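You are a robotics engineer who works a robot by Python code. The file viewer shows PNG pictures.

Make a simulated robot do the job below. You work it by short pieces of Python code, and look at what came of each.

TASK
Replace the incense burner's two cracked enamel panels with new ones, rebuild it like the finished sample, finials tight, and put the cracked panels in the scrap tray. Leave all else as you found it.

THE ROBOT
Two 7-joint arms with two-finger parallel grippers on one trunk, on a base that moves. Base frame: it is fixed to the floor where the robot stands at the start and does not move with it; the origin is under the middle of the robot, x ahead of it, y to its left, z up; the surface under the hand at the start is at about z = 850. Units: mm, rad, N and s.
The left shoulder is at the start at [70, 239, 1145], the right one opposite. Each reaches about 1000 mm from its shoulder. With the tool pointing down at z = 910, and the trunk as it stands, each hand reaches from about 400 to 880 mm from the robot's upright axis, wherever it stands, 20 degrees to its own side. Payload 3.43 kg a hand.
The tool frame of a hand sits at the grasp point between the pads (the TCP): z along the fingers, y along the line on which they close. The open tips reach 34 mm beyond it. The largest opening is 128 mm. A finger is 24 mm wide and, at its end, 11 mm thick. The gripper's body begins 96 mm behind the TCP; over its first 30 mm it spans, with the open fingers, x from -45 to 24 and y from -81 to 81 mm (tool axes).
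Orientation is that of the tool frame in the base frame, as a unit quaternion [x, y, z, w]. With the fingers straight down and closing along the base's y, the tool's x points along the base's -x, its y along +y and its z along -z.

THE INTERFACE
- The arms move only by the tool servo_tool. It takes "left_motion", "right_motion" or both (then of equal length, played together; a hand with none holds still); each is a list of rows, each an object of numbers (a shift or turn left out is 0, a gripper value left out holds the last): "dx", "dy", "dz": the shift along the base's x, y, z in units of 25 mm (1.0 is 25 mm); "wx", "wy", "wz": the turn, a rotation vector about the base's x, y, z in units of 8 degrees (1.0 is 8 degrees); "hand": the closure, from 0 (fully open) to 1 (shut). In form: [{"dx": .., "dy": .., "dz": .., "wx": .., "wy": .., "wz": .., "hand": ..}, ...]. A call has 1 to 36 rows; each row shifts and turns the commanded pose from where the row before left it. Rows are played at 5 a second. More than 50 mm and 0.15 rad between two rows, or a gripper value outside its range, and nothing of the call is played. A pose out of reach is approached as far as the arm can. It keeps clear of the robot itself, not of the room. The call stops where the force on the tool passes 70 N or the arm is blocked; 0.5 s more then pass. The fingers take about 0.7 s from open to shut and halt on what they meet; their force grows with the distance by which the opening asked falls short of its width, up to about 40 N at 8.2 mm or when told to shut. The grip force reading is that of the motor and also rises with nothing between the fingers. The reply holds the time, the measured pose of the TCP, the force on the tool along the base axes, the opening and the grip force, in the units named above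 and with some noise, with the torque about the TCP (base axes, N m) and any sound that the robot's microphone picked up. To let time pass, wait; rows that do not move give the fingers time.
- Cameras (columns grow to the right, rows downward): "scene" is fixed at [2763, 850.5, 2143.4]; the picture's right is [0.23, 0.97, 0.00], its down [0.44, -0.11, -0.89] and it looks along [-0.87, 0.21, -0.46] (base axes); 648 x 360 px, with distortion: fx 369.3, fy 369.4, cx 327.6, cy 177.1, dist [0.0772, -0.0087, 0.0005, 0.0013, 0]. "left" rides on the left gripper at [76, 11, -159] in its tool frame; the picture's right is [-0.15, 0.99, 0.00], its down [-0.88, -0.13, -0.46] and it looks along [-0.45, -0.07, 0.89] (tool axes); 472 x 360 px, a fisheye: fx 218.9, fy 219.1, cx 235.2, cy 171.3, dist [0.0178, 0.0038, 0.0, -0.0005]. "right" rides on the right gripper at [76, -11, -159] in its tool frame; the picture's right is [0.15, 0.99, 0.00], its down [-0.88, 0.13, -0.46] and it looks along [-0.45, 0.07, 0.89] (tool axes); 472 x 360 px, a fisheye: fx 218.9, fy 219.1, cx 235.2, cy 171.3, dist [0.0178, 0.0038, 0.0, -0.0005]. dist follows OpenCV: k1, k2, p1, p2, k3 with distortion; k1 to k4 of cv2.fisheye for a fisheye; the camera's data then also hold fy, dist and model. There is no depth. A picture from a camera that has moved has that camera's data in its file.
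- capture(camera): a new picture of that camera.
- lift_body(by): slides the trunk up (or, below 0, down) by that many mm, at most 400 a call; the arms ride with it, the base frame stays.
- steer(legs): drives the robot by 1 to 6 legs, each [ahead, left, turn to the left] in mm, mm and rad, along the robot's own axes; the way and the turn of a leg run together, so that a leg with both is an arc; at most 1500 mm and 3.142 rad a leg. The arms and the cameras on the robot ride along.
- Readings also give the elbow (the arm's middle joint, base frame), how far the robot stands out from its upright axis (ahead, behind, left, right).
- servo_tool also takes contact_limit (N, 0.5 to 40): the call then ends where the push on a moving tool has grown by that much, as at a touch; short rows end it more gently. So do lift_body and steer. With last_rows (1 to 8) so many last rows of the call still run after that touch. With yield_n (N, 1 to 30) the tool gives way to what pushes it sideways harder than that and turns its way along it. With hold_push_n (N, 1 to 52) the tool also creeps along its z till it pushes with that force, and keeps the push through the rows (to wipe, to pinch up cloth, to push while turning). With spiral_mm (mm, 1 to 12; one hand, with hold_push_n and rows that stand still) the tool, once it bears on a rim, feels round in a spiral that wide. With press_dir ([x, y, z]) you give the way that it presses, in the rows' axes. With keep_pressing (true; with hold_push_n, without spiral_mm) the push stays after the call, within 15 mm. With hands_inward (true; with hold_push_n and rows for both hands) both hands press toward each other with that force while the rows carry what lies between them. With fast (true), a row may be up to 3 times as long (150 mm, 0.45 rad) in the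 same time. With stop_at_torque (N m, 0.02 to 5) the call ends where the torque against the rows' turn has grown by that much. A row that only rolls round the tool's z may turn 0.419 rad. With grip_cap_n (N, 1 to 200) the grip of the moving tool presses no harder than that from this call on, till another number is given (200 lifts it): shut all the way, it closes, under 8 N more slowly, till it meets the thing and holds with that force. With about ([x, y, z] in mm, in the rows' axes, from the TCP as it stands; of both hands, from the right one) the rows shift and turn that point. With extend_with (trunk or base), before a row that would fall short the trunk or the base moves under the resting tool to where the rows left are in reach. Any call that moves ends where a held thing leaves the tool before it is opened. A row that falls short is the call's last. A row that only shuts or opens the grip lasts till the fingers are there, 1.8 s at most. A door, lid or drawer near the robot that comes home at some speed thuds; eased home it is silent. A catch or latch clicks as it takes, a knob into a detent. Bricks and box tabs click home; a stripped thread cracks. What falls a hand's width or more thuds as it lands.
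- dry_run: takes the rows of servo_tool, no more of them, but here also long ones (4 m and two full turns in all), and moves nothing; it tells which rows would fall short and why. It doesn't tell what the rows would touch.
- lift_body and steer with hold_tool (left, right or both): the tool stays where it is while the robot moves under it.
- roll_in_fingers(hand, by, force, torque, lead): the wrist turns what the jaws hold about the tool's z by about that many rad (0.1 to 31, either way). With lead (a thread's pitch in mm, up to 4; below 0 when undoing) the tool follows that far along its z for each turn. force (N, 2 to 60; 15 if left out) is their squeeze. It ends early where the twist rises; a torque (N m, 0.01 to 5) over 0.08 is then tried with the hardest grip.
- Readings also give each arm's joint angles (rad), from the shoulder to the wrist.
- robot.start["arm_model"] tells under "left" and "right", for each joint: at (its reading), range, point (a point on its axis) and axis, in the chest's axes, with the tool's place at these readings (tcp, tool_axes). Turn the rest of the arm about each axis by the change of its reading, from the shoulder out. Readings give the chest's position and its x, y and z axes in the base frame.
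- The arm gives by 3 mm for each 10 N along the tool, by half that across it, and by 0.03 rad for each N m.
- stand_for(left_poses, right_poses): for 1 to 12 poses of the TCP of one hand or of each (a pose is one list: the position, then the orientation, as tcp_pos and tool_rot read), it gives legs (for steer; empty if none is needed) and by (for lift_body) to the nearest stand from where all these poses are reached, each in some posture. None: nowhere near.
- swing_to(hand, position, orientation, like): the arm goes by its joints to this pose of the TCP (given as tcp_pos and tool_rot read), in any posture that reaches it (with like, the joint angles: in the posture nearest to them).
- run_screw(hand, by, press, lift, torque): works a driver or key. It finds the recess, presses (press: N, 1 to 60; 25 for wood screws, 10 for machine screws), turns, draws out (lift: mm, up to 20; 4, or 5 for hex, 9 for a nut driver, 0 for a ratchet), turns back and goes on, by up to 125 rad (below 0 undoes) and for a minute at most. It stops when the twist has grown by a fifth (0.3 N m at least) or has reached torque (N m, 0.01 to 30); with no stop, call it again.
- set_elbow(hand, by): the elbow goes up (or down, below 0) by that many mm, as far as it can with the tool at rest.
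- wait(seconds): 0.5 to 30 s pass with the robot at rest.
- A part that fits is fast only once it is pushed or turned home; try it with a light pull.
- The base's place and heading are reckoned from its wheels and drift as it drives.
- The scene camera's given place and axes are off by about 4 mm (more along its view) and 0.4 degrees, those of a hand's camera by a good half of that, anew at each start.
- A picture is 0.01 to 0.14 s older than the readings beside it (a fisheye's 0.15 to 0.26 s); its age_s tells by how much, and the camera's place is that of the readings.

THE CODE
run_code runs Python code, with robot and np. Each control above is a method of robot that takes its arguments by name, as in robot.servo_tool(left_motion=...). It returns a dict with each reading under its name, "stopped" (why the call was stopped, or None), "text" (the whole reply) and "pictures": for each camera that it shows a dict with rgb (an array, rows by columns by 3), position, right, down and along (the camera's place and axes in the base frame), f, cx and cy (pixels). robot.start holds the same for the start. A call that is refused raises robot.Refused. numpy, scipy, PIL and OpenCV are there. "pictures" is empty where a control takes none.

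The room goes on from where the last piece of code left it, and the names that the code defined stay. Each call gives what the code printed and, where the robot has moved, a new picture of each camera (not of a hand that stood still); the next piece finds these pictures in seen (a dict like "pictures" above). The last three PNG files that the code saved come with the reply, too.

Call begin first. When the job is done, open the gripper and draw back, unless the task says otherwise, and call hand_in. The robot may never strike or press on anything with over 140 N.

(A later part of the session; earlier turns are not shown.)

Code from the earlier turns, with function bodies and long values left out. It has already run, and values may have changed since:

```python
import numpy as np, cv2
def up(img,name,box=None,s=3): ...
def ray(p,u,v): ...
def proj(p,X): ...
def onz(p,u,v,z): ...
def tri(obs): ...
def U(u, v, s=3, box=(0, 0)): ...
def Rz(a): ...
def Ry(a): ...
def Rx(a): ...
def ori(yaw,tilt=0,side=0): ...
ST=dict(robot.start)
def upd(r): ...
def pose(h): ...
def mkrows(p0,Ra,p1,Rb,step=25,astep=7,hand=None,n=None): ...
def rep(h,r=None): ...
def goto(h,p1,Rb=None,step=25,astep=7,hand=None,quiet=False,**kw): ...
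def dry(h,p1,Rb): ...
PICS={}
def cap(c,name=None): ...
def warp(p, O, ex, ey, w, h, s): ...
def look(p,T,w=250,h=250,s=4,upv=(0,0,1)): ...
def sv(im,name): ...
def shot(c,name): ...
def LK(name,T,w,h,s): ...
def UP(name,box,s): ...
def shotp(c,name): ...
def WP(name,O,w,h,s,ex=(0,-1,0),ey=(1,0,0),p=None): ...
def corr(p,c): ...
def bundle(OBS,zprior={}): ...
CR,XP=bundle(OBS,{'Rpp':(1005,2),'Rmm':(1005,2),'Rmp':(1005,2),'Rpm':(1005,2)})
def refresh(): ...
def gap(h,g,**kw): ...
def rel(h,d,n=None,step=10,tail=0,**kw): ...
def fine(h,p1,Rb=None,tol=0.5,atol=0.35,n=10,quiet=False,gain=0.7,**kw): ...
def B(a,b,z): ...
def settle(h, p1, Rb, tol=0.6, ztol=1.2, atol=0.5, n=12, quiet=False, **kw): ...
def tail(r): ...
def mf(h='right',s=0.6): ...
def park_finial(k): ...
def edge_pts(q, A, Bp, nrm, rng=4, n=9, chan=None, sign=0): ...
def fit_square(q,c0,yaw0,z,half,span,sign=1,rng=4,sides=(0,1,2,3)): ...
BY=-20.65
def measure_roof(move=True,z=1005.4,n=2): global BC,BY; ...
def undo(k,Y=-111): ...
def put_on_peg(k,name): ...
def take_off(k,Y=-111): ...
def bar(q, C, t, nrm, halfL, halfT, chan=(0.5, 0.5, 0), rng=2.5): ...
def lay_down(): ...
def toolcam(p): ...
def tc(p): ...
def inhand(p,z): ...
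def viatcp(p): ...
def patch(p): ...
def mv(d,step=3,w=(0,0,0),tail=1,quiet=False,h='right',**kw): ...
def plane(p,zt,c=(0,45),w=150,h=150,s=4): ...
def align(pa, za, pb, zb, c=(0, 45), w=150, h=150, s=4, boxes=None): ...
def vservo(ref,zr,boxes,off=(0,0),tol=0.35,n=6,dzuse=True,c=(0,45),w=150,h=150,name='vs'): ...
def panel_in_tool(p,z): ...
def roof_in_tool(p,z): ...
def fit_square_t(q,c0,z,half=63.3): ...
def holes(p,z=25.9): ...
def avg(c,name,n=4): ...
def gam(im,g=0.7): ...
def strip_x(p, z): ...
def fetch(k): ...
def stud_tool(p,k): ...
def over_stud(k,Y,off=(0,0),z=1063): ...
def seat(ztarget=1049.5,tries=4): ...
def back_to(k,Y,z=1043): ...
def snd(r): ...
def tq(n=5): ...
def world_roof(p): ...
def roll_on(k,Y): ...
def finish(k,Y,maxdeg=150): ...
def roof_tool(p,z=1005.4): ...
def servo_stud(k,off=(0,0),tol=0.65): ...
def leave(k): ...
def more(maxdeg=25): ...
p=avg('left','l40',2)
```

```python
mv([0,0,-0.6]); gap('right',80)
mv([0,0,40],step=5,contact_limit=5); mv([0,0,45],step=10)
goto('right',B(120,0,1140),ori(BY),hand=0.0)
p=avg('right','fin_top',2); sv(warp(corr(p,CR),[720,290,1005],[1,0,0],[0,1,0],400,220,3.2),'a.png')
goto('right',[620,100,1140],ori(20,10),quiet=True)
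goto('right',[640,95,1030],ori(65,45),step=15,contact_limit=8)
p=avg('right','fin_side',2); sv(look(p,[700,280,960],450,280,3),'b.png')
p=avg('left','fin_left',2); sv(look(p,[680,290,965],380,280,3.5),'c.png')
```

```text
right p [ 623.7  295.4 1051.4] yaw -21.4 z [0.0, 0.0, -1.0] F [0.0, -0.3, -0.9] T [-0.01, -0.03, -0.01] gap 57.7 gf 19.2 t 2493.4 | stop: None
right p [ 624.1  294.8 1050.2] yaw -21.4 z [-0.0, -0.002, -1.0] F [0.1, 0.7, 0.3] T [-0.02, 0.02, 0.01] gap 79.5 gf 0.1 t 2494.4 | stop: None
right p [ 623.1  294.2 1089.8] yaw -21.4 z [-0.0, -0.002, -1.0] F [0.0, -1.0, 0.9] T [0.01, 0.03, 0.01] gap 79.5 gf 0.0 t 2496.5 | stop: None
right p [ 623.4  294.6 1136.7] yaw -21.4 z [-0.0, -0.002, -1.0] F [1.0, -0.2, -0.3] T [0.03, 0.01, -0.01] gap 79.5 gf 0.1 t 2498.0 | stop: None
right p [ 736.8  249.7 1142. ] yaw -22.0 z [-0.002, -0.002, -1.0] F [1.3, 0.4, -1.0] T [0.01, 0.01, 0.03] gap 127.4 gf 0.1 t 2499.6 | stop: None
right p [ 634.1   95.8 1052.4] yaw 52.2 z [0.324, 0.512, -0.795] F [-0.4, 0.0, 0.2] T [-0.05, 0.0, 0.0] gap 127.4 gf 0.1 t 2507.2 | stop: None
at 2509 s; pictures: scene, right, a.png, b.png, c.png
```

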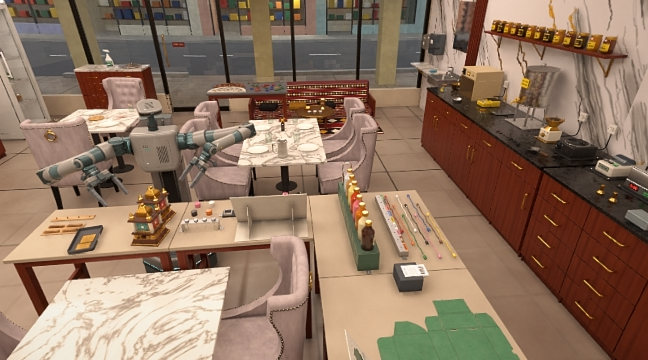

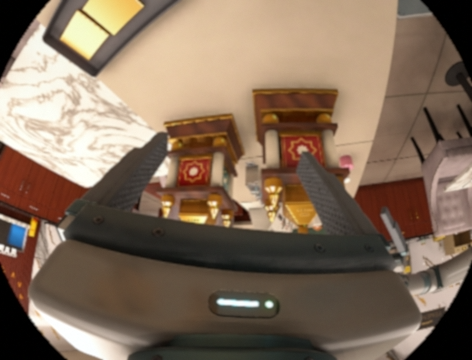

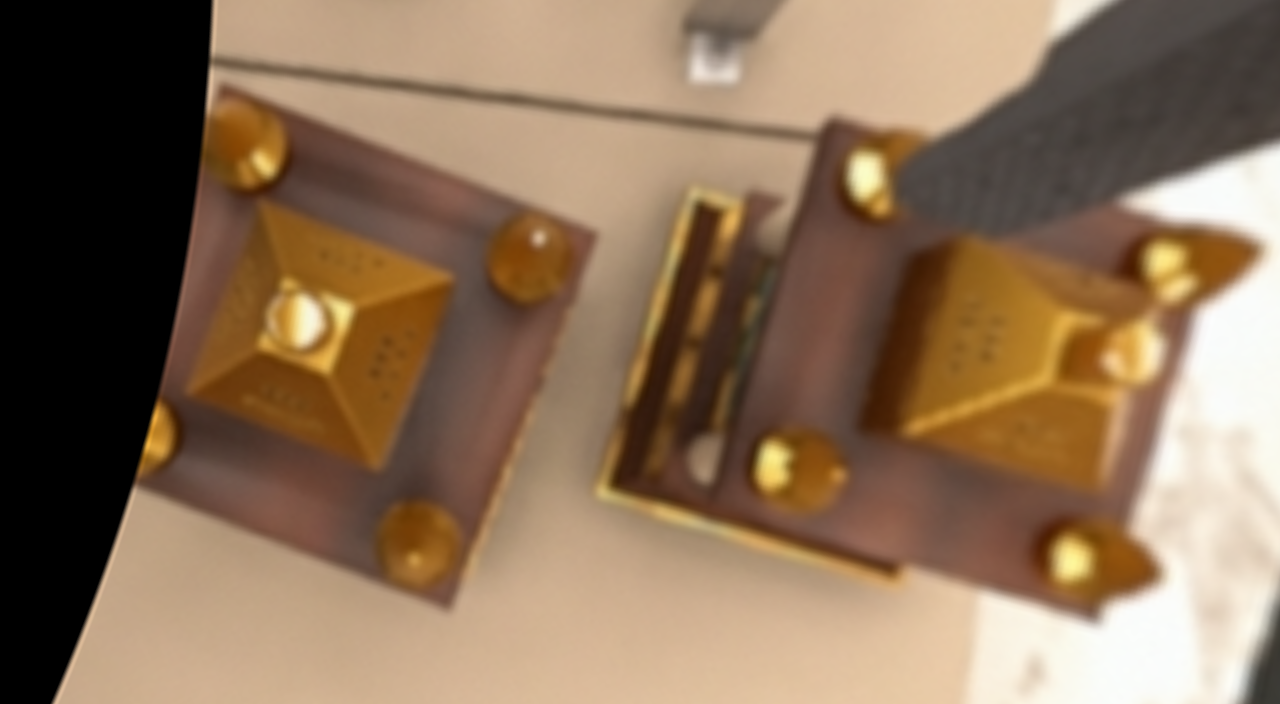

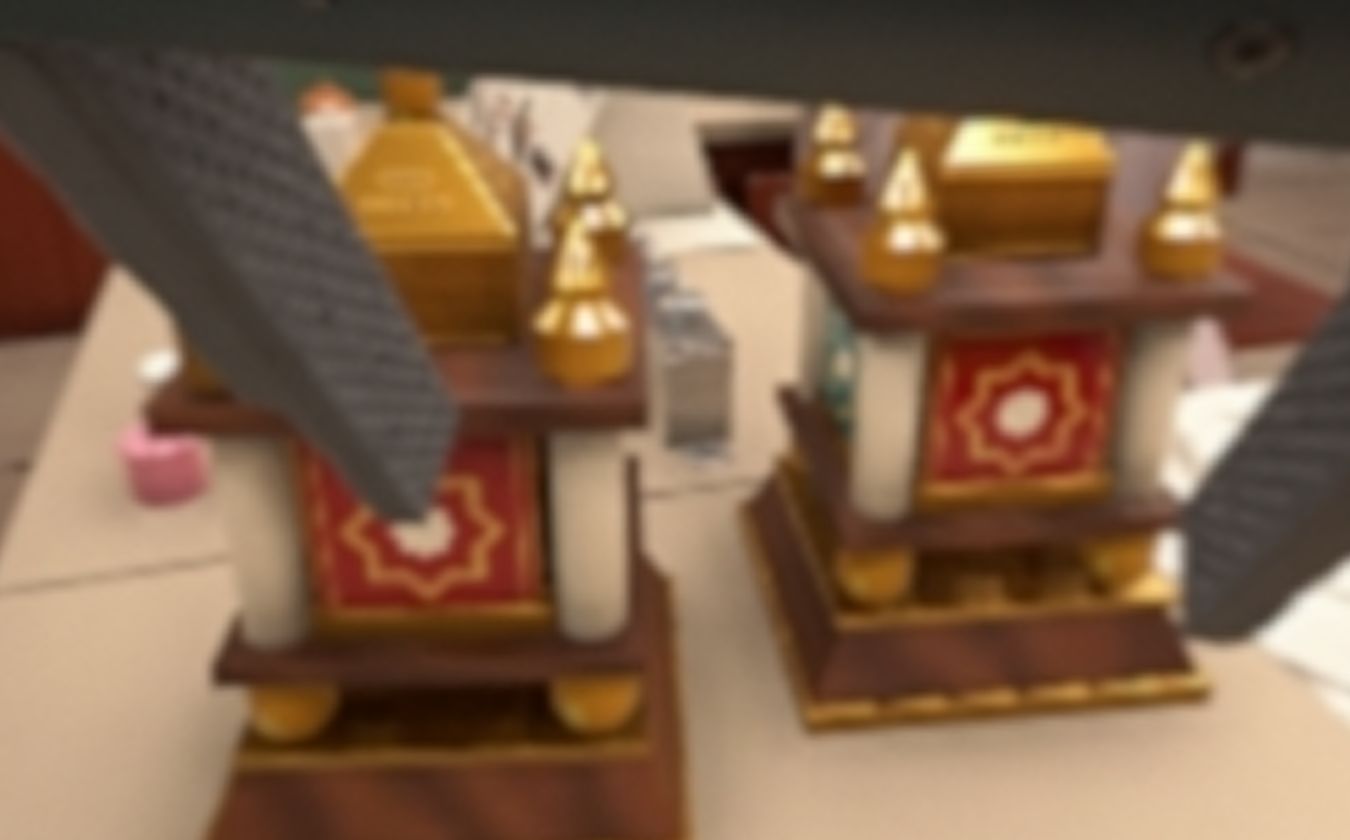

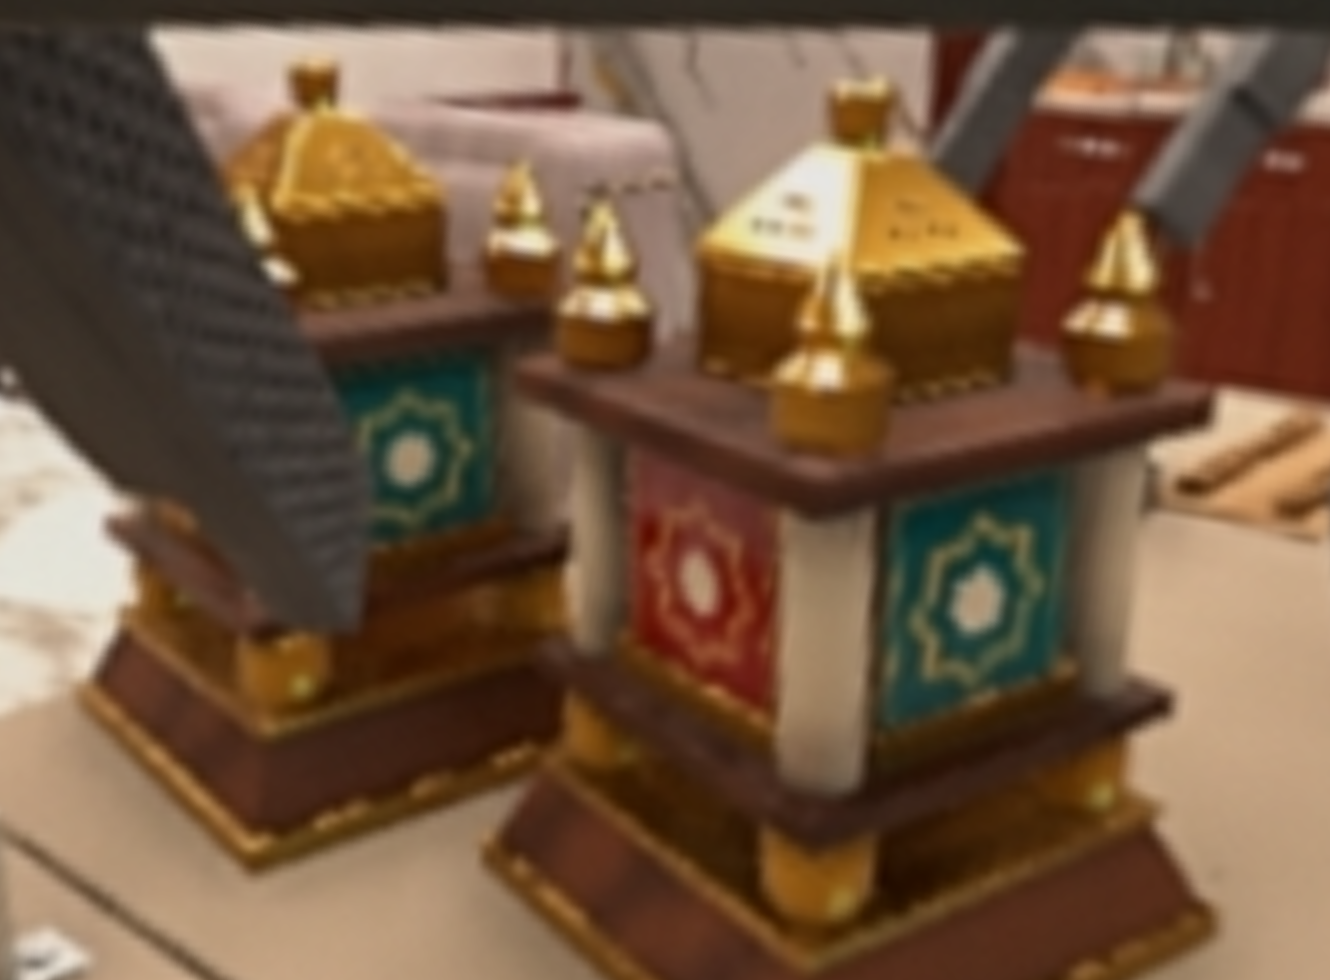

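```python
refresh()
goto('right',[580,-10,1150],ori(15,15),step=15,hand=0.0)
goto('right',[560,-100,1170],ori(0,0),step=15)
goto('left',[480,560,1170],ori(-25,10),step=15,hand=0.0)
refresh()
s=cap('scene','s_end')
a=cv2.resize(PICS['s0']['rgb'][170:270,20:330],None,fx=4.5,fy=4.5,interpolation=cv2.INTER_CUBIC); b=cv2.resize(s['rgb'][170:270,20:330],None,fx=4.5,fy=4.5,interpolation=cv2.INTER_CUBIC)
sv(np.vstack([a,b]),'a.png')
p=shotp('right','r_end')
sv(np.hstack([warp(PICS['r0'],[680,-130,855],[0,-1,0],[1,0,0],460,500,1.5),warp(corr(p,CR),[680,-130,855],[0,-1,0],[1,0,0],460,500,1.5)]),'b.png')
```

```text
right p [ 582.6   -7.5 1151.3] yaw 15.3 z [0.249, 0.069, -0.966] F [0.9, 0.4, -0.5] T [-0.03, 0.02, -0.03] gap 127.4 gf 0.1 t 2513.5 | stop: None
right p [ 559.5 -100.8 1169. ] yaw -0.1 z [0.002, -0.004, -1.0] F [0.2, 0.1, -0.5] T [0.03, 0.01, -0.02] gap 127.4 gf 0.1 t 2515.5 | stop: None
left p [ 481.3  559.6 1169.9] yaw -24.8 z [0.156, -0.071, -0.985] F [1.0, 0.7, 0.2] T [-0.01, 0.0, -0.01] gap 128.1 gf 0.1 t 2518.4 | stop: None
at 2520 s; pictures: scene, right, left, a.png, b.png
```

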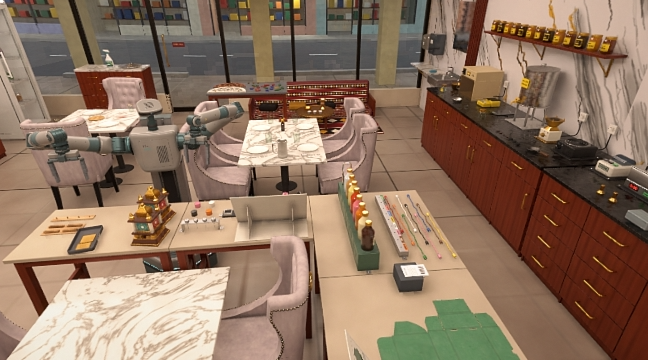

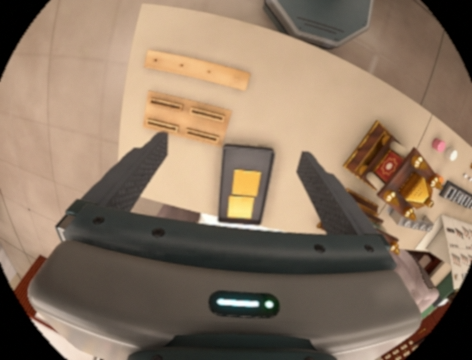

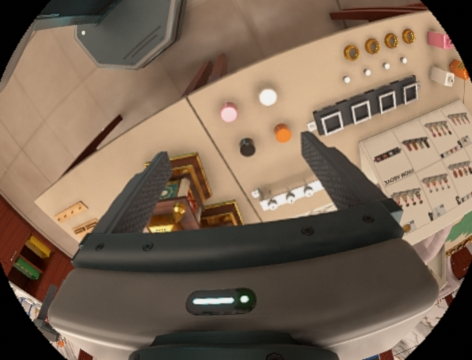

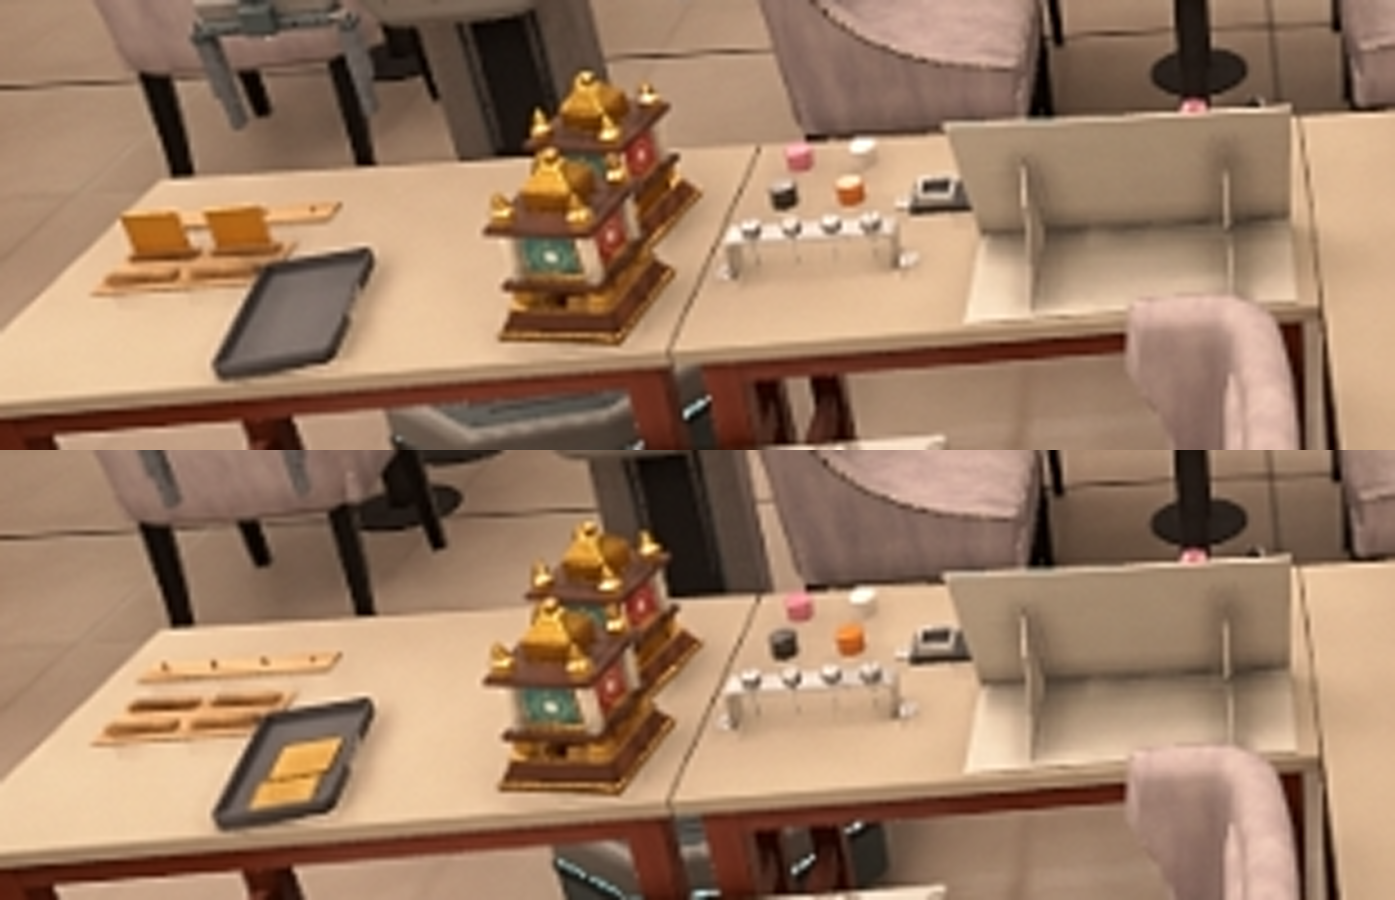

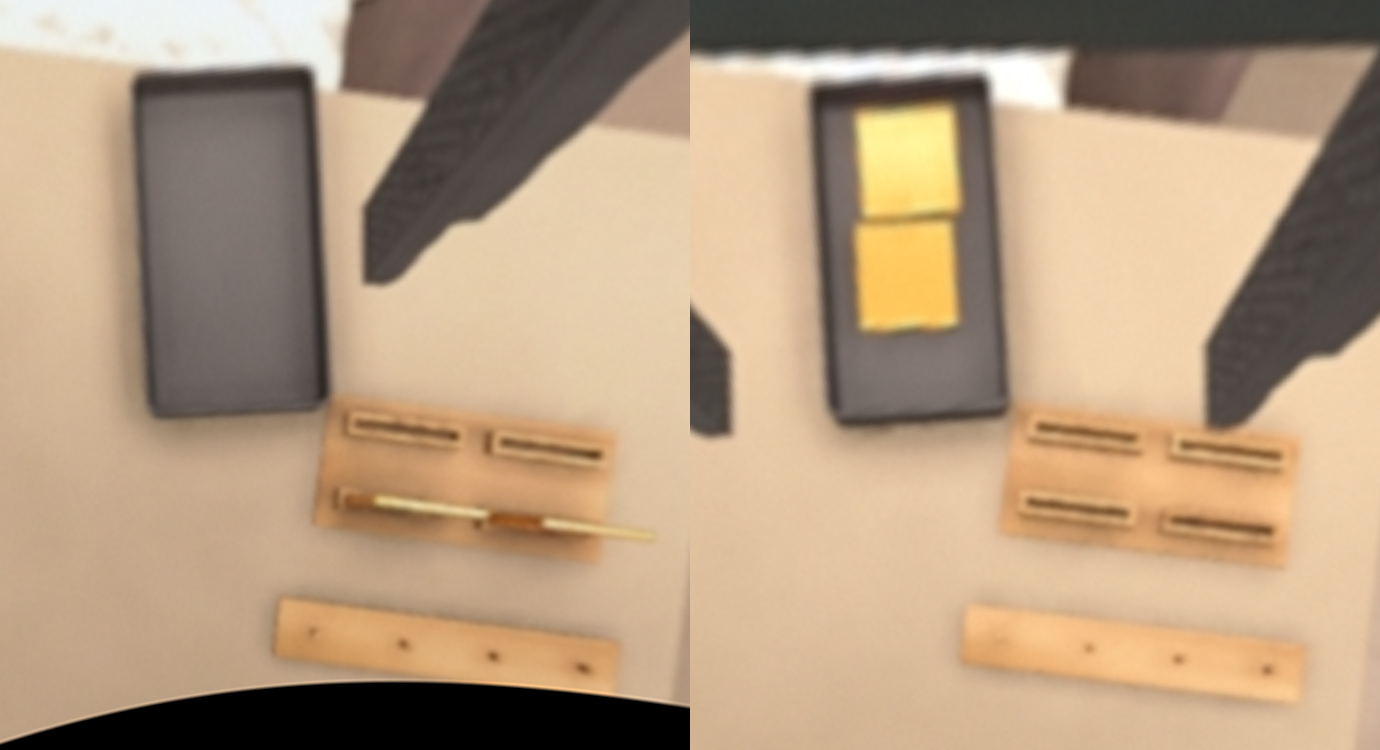

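Request:
hand_in()

```text
Handed in.
```

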